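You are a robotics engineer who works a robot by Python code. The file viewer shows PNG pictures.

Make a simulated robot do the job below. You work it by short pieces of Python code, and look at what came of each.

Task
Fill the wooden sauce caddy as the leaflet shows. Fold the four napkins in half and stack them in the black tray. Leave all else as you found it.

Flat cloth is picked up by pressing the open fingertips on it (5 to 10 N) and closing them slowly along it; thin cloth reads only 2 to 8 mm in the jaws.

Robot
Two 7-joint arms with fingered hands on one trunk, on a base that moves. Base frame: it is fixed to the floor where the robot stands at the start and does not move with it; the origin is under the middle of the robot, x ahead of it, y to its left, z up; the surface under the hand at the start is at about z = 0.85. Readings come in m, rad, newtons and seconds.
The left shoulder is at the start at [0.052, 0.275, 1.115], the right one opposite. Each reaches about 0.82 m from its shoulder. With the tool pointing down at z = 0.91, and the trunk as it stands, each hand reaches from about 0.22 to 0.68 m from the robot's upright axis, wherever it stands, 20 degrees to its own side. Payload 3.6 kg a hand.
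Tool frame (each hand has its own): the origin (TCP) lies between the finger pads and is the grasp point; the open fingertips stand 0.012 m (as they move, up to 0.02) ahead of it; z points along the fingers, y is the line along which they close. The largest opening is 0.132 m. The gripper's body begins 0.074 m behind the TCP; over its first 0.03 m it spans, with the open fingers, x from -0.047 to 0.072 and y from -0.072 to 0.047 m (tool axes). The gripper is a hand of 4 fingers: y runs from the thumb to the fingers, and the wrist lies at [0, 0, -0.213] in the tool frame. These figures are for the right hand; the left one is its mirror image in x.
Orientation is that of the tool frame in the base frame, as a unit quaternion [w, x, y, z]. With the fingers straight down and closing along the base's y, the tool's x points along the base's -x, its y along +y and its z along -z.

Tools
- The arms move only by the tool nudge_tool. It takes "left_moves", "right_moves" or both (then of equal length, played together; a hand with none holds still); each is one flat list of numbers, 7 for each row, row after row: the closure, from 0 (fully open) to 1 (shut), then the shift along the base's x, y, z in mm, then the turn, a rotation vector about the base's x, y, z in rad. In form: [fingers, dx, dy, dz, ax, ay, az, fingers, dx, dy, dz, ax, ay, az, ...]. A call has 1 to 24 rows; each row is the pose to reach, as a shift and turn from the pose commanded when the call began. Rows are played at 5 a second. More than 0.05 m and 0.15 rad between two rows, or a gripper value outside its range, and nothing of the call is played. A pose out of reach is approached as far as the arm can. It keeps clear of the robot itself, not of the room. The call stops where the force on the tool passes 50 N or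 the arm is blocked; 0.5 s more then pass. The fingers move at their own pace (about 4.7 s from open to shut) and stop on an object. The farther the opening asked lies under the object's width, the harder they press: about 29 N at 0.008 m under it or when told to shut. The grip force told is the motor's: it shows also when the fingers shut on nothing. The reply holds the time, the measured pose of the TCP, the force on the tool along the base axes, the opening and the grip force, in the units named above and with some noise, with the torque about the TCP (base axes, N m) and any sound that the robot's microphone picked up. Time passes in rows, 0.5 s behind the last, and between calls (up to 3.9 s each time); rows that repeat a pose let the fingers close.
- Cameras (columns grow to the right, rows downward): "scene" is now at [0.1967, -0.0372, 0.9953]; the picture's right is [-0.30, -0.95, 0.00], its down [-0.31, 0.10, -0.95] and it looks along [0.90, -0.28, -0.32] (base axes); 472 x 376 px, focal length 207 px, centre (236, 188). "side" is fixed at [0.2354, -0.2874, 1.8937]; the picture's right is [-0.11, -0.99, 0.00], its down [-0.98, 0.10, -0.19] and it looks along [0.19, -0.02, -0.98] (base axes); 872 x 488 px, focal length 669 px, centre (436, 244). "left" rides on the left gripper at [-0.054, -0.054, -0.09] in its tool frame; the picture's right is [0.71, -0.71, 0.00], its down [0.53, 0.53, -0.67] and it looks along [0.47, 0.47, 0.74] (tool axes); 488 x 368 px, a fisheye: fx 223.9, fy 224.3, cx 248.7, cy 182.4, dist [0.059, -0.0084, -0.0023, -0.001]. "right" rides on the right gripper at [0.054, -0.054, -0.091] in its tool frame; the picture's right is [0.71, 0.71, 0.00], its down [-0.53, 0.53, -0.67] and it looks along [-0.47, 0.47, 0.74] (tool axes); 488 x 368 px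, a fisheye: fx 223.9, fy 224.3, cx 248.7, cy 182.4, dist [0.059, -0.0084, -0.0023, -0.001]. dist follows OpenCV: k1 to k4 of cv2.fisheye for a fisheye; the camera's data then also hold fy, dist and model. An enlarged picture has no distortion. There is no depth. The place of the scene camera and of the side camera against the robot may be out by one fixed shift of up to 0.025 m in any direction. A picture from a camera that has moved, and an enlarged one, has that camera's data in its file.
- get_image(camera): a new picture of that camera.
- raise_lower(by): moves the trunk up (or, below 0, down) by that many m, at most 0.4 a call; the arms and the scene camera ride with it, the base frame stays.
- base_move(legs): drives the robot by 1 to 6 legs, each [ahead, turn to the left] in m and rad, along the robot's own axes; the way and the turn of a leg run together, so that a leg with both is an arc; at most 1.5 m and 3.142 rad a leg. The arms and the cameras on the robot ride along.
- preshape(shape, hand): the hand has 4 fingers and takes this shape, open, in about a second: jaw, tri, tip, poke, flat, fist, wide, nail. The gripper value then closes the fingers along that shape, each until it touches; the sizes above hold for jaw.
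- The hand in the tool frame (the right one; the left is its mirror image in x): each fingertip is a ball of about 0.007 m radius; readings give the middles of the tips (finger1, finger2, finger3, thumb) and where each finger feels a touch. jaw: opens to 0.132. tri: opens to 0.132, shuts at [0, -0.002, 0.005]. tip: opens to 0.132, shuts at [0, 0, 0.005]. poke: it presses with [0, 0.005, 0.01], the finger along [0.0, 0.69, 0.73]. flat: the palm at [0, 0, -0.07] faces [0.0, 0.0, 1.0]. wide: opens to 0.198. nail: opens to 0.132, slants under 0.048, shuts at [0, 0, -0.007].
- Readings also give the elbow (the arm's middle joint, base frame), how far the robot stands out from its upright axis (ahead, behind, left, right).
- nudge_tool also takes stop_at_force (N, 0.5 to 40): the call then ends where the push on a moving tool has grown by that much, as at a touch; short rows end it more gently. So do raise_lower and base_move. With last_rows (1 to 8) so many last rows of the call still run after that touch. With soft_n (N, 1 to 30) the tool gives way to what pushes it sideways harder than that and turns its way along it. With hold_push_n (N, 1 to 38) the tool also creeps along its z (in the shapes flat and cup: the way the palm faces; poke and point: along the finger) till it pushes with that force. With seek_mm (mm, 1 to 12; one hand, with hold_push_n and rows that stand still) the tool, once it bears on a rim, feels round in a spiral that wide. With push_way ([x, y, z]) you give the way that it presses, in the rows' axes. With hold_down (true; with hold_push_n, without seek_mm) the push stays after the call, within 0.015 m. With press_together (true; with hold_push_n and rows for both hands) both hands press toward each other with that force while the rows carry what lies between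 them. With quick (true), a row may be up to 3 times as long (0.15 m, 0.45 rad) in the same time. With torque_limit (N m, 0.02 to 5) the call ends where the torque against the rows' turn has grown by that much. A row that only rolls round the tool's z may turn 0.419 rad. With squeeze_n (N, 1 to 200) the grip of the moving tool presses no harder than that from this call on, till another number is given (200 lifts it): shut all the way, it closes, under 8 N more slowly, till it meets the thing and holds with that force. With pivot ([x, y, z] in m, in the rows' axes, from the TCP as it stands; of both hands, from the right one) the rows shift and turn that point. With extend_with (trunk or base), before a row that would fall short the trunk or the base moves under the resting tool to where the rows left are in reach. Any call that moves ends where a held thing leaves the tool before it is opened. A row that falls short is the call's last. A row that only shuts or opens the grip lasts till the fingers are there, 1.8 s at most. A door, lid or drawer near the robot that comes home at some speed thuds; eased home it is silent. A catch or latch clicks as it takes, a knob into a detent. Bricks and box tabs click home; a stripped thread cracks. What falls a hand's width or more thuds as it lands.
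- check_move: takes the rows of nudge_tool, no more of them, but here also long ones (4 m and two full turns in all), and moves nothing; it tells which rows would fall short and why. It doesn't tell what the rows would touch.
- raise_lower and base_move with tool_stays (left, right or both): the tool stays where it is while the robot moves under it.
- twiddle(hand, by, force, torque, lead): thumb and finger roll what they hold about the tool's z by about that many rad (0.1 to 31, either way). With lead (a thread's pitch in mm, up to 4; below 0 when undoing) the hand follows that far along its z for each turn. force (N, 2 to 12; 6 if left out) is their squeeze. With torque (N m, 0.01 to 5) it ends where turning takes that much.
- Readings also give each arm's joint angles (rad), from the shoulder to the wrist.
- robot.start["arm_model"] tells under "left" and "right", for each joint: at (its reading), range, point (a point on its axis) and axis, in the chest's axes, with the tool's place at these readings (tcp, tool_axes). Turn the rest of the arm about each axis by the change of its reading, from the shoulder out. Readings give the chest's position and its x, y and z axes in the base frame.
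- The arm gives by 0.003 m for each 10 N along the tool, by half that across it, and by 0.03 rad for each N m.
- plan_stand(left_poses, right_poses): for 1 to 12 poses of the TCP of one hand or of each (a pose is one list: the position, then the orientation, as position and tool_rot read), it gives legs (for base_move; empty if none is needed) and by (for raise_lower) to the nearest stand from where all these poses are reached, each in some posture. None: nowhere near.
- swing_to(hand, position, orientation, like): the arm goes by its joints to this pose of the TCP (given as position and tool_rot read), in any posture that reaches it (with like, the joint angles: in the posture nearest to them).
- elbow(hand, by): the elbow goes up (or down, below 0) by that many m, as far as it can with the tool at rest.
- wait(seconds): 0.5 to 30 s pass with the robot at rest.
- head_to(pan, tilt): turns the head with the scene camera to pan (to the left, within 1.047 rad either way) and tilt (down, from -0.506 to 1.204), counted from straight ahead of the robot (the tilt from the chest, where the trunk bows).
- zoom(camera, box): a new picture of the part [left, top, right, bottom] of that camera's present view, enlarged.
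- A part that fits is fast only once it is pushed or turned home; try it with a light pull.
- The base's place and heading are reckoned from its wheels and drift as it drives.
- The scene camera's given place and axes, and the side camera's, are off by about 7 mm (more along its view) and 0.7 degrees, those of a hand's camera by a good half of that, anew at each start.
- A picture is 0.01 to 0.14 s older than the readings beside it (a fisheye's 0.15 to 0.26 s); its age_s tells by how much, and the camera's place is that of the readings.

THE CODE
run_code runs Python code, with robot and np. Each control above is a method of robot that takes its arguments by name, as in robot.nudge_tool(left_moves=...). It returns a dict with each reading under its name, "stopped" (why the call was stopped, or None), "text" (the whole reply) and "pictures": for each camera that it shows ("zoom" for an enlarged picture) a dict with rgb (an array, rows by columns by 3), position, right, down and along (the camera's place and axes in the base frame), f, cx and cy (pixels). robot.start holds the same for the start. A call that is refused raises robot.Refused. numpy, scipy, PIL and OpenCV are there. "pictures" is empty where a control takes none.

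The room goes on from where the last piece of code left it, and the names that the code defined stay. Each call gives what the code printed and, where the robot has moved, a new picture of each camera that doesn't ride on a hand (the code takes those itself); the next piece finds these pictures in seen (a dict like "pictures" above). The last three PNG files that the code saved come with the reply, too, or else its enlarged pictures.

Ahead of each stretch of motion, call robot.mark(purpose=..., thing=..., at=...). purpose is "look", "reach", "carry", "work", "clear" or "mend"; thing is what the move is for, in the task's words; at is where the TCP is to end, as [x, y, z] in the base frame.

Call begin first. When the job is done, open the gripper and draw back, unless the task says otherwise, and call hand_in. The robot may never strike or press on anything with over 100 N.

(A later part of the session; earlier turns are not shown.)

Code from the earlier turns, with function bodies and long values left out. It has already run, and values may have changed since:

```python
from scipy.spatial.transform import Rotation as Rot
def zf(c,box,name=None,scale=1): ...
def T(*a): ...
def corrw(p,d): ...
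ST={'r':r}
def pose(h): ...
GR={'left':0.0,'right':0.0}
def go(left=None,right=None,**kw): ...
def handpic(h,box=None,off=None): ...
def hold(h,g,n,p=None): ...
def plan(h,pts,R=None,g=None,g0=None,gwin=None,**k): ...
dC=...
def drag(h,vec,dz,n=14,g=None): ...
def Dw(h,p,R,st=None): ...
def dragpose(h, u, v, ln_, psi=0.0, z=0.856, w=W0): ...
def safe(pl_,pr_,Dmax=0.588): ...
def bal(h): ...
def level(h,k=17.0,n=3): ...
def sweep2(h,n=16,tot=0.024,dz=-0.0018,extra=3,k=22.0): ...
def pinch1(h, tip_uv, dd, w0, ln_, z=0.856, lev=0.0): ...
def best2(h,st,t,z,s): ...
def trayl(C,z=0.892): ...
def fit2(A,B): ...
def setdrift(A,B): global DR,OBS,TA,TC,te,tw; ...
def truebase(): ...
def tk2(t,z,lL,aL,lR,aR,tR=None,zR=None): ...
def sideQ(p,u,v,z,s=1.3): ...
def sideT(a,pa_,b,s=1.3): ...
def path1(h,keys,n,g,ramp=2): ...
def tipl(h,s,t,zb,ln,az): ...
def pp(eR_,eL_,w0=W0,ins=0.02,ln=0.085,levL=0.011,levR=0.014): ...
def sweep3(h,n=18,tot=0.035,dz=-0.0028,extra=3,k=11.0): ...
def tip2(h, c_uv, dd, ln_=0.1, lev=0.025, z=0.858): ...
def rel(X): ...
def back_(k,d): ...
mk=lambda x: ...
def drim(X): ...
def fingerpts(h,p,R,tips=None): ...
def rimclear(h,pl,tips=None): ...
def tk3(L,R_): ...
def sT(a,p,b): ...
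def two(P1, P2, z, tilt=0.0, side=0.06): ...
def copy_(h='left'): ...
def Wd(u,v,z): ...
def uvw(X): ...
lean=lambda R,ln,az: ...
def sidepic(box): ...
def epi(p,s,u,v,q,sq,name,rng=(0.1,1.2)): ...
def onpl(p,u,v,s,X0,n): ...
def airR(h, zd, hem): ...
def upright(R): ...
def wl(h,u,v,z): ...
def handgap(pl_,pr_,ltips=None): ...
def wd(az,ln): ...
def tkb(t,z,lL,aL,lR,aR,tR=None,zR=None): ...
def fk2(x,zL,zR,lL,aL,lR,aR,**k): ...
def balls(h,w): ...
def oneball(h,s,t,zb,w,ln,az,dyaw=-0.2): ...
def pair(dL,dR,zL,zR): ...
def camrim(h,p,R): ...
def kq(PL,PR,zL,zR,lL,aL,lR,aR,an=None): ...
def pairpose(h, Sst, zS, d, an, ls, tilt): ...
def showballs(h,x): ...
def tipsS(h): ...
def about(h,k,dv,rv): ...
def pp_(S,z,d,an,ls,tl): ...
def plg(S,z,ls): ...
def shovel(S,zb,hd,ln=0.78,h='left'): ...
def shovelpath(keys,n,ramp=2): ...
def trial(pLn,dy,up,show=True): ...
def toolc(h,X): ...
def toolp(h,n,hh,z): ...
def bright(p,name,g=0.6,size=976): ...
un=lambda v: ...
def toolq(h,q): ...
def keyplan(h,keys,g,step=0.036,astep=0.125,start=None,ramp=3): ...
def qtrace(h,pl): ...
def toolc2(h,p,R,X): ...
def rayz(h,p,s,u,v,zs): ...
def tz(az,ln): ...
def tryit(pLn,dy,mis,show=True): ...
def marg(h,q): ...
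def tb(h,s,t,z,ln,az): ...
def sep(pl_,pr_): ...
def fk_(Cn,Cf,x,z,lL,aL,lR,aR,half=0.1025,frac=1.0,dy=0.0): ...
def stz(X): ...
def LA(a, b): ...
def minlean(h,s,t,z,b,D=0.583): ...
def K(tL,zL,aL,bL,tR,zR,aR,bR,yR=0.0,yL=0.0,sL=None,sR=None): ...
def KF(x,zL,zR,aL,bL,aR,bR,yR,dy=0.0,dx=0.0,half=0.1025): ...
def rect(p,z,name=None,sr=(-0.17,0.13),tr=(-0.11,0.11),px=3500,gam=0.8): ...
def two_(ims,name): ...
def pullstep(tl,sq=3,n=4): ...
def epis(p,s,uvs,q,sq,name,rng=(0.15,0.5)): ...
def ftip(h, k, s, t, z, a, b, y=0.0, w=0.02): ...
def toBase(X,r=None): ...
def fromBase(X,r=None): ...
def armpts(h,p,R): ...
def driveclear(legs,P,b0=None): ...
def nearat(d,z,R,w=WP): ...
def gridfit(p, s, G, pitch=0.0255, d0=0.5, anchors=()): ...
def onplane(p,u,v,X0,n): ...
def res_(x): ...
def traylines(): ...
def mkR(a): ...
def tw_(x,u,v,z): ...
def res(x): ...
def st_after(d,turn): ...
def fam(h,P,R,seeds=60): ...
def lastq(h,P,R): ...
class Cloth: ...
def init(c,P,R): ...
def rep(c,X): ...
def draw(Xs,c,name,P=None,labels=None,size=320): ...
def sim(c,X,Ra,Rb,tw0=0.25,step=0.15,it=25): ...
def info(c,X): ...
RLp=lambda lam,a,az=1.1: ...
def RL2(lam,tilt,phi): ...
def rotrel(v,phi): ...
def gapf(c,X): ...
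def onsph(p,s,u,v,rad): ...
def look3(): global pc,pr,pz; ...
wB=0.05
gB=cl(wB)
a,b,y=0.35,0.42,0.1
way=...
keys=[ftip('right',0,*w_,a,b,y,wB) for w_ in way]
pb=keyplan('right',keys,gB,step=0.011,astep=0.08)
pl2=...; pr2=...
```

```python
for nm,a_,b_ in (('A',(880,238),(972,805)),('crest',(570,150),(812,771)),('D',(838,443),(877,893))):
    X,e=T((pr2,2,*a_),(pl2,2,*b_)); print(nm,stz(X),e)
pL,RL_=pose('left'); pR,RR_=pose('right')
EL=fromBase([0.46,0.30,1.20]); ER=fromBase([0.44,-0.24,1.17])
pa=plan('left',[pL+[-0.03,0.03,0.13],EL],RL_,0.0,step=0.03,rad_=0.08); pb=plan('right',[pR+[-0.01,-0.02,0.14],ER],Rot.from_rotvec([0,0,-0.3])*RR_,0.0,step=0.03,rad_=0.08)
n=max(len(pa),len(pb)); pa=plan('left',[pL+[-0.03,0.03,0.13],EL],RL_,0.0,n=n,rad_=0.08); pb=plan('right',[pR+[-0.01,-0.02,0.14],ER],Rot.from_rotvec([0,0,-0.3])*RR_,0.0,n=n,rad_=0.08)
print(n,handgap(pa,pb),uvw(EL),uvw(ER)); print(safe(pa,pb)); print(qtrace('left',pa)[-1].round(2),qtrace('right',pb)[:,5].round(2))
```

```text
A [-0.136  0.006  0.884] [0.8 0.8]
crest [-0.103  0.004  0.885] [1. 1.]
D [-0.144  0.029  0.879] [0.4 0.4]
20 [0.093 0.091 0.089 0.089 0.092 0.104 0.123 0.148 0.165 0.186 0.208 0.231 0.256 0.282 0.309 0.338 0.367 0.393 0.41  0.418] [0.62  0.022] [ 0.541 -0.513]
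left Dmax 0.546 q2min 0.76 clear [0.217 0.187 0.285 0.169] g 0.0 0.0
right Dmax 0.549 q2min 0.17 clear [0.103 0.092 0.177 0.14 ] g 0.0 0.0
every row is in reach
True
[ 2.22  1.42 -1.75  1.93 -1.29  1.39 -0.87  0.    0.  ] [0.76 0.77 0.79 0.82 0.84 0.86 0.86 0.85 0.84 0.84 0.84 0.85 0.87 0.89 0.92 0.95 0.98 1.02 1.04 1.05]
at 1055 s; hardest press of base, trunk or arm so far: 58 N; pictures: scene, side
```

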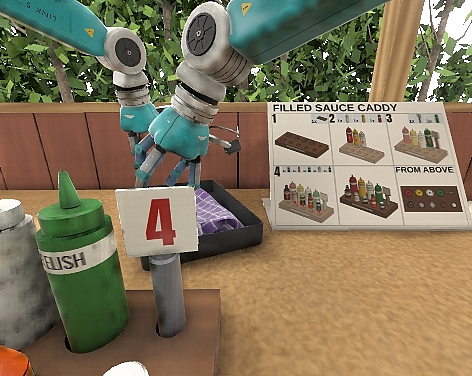

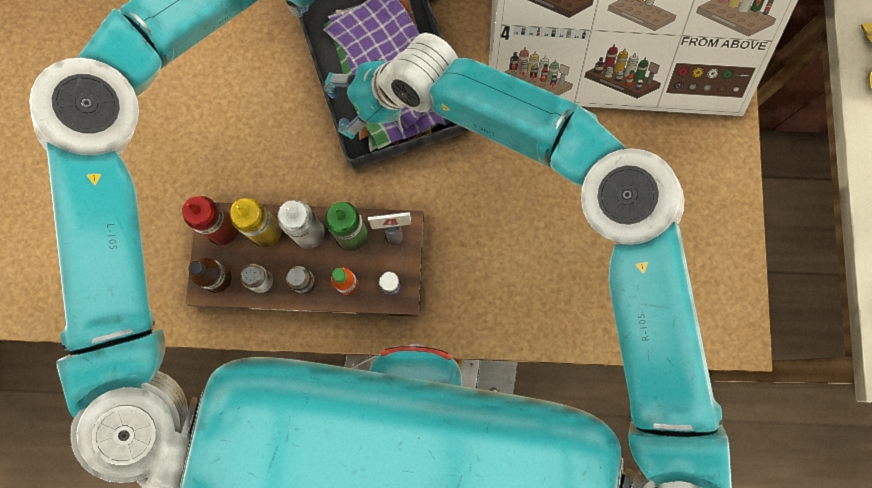

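```python
robot.mark(purpose='clear',thing='napkin stack',at=list(EL.round(3)))
r=go(pa,pb); r=robot.wait(seconds=1.0); ST['r']=r; print(r['left_gripper_width'],r['right_gripper_width'])
pz=sidepic([285,0,495,180]); bright(pz,'a.png',0.8,1300); pz2=sidepic([165,170,445,335]); bright(pz2,'b.png',0.8,1300); pc=zf('scene',[260,90,472,240]); bright(pc,'c.png',0.9,1200)
```

```text
left t 1059.7 pos [0.6312, -0.0297, 1.2007] zdir [ 0.37  -0.043 -0.928] yaw -0.379 F [-0.1, 0.4, 0.5] w 0.131 grip 0.1 q [2.243, 1.415, -1.765, 1.923, -1.279, 1.391, -0.88]
right t 1059.7 pos [0.508, -0.5559, 1.1701] zdir [ 0.333  0.391 -0.858] yaw 0.879 F [-0.5, 0.0, -0.6] w 0.131 grip 0.0 q [2.007, 1.515, -1.63, 1.972, -0.955, 1.073, 1.285]
left joints allow a turn about the tool's z of: [2.094, -4.014]
right joints allow a turn about the tool's z of: [2.094, -4.363]
hardest press of base, trunk or arm so far: 58 N
stops so far: 2
0.131 0.131
at 1061 s; hardest press of base, trunk or arm so far: 58 N; pictures: scene, side, a.png, b.png, c.png
```

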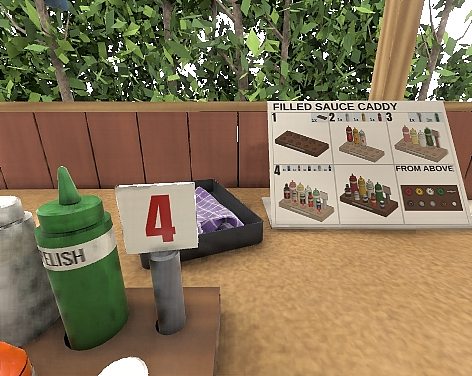

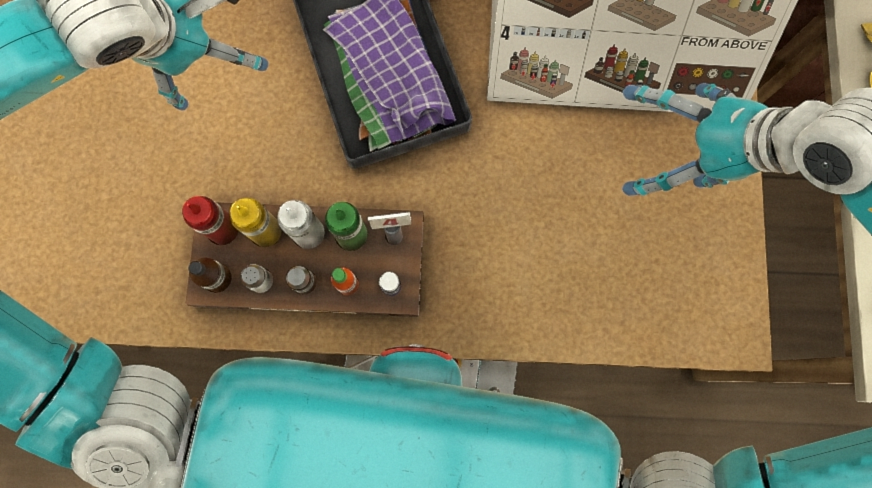

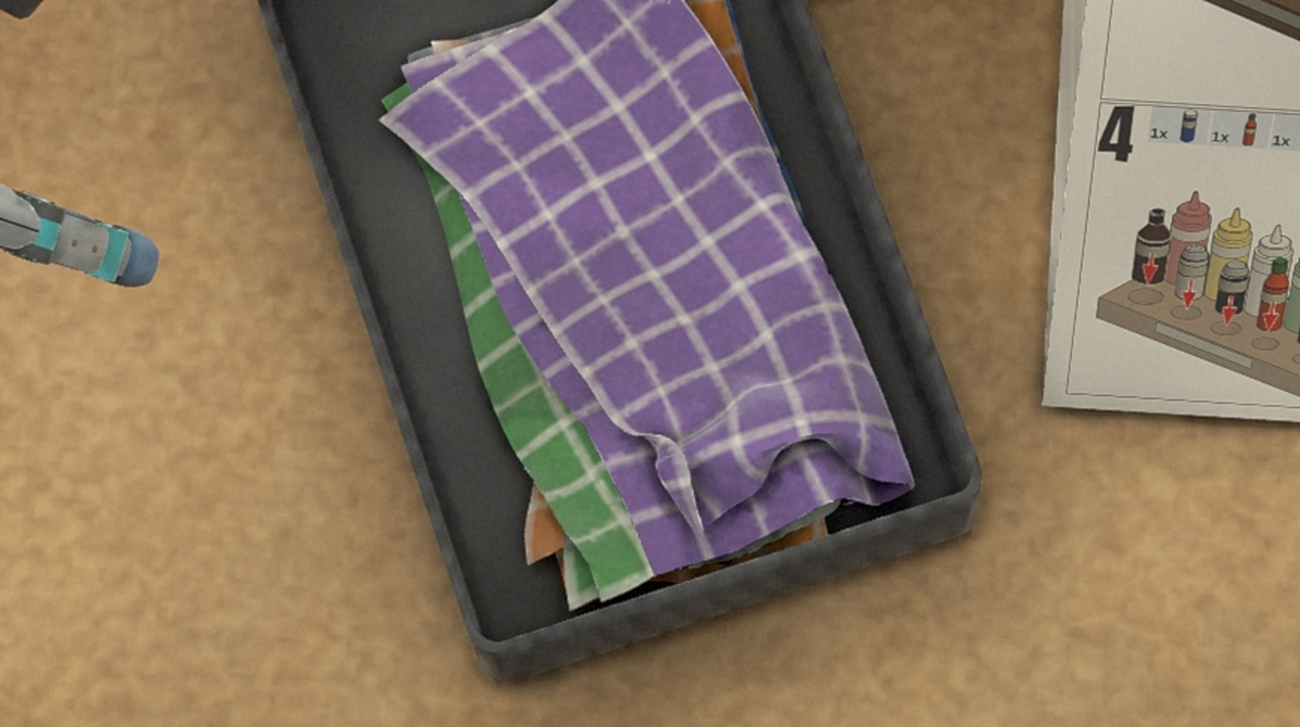

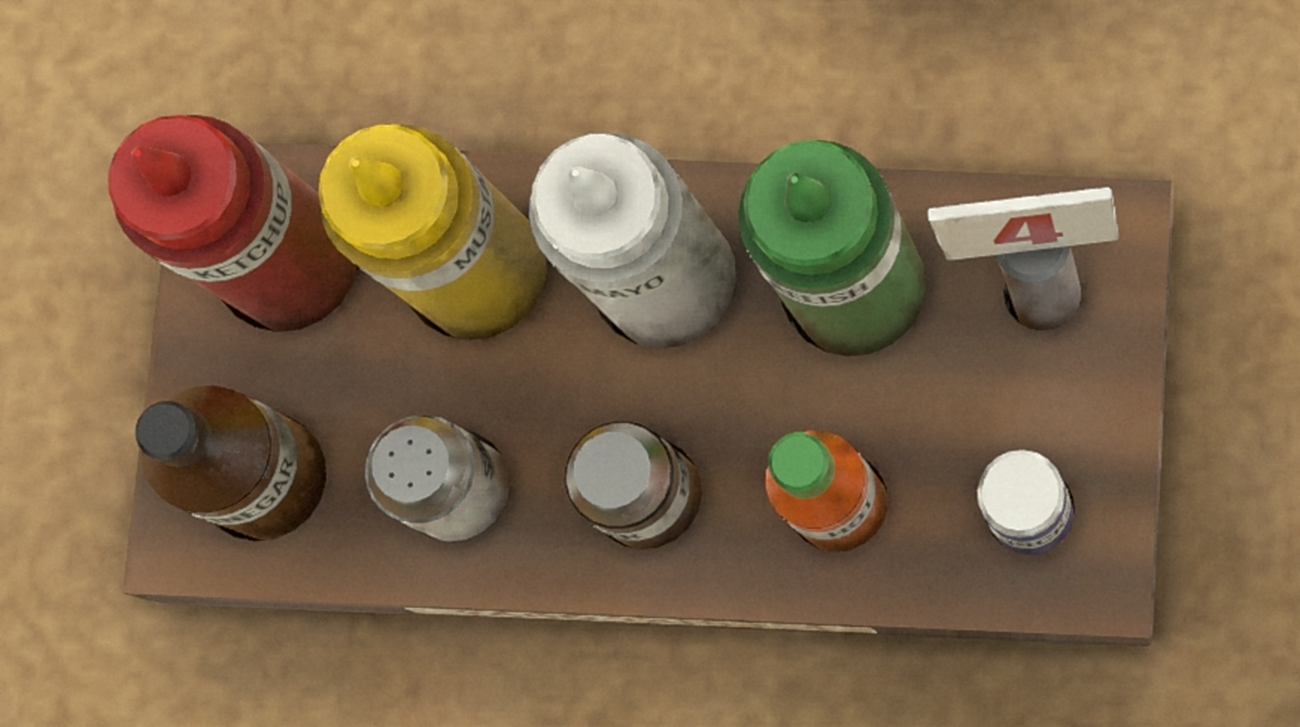

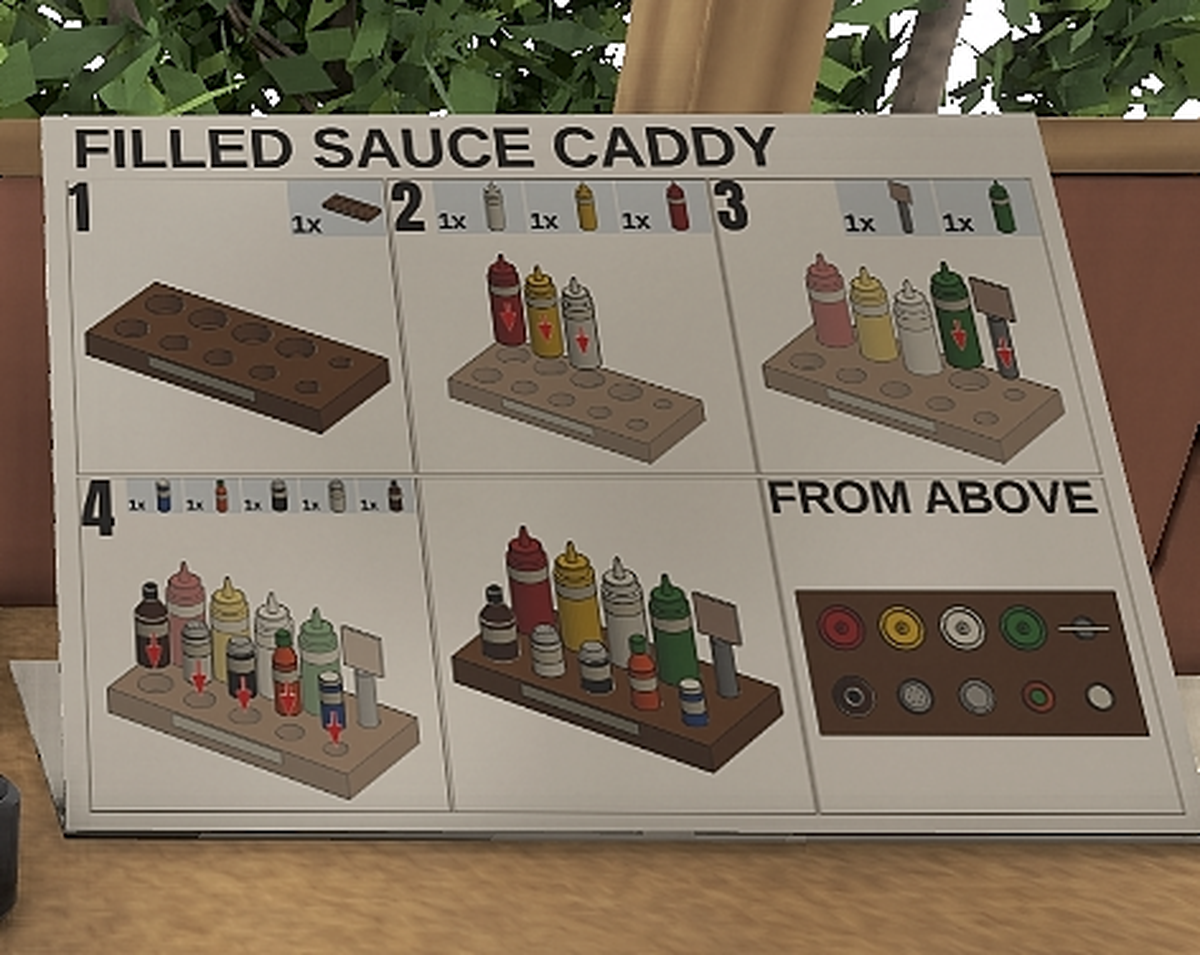

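Request:
hand_in()

```text
Handed in.
```

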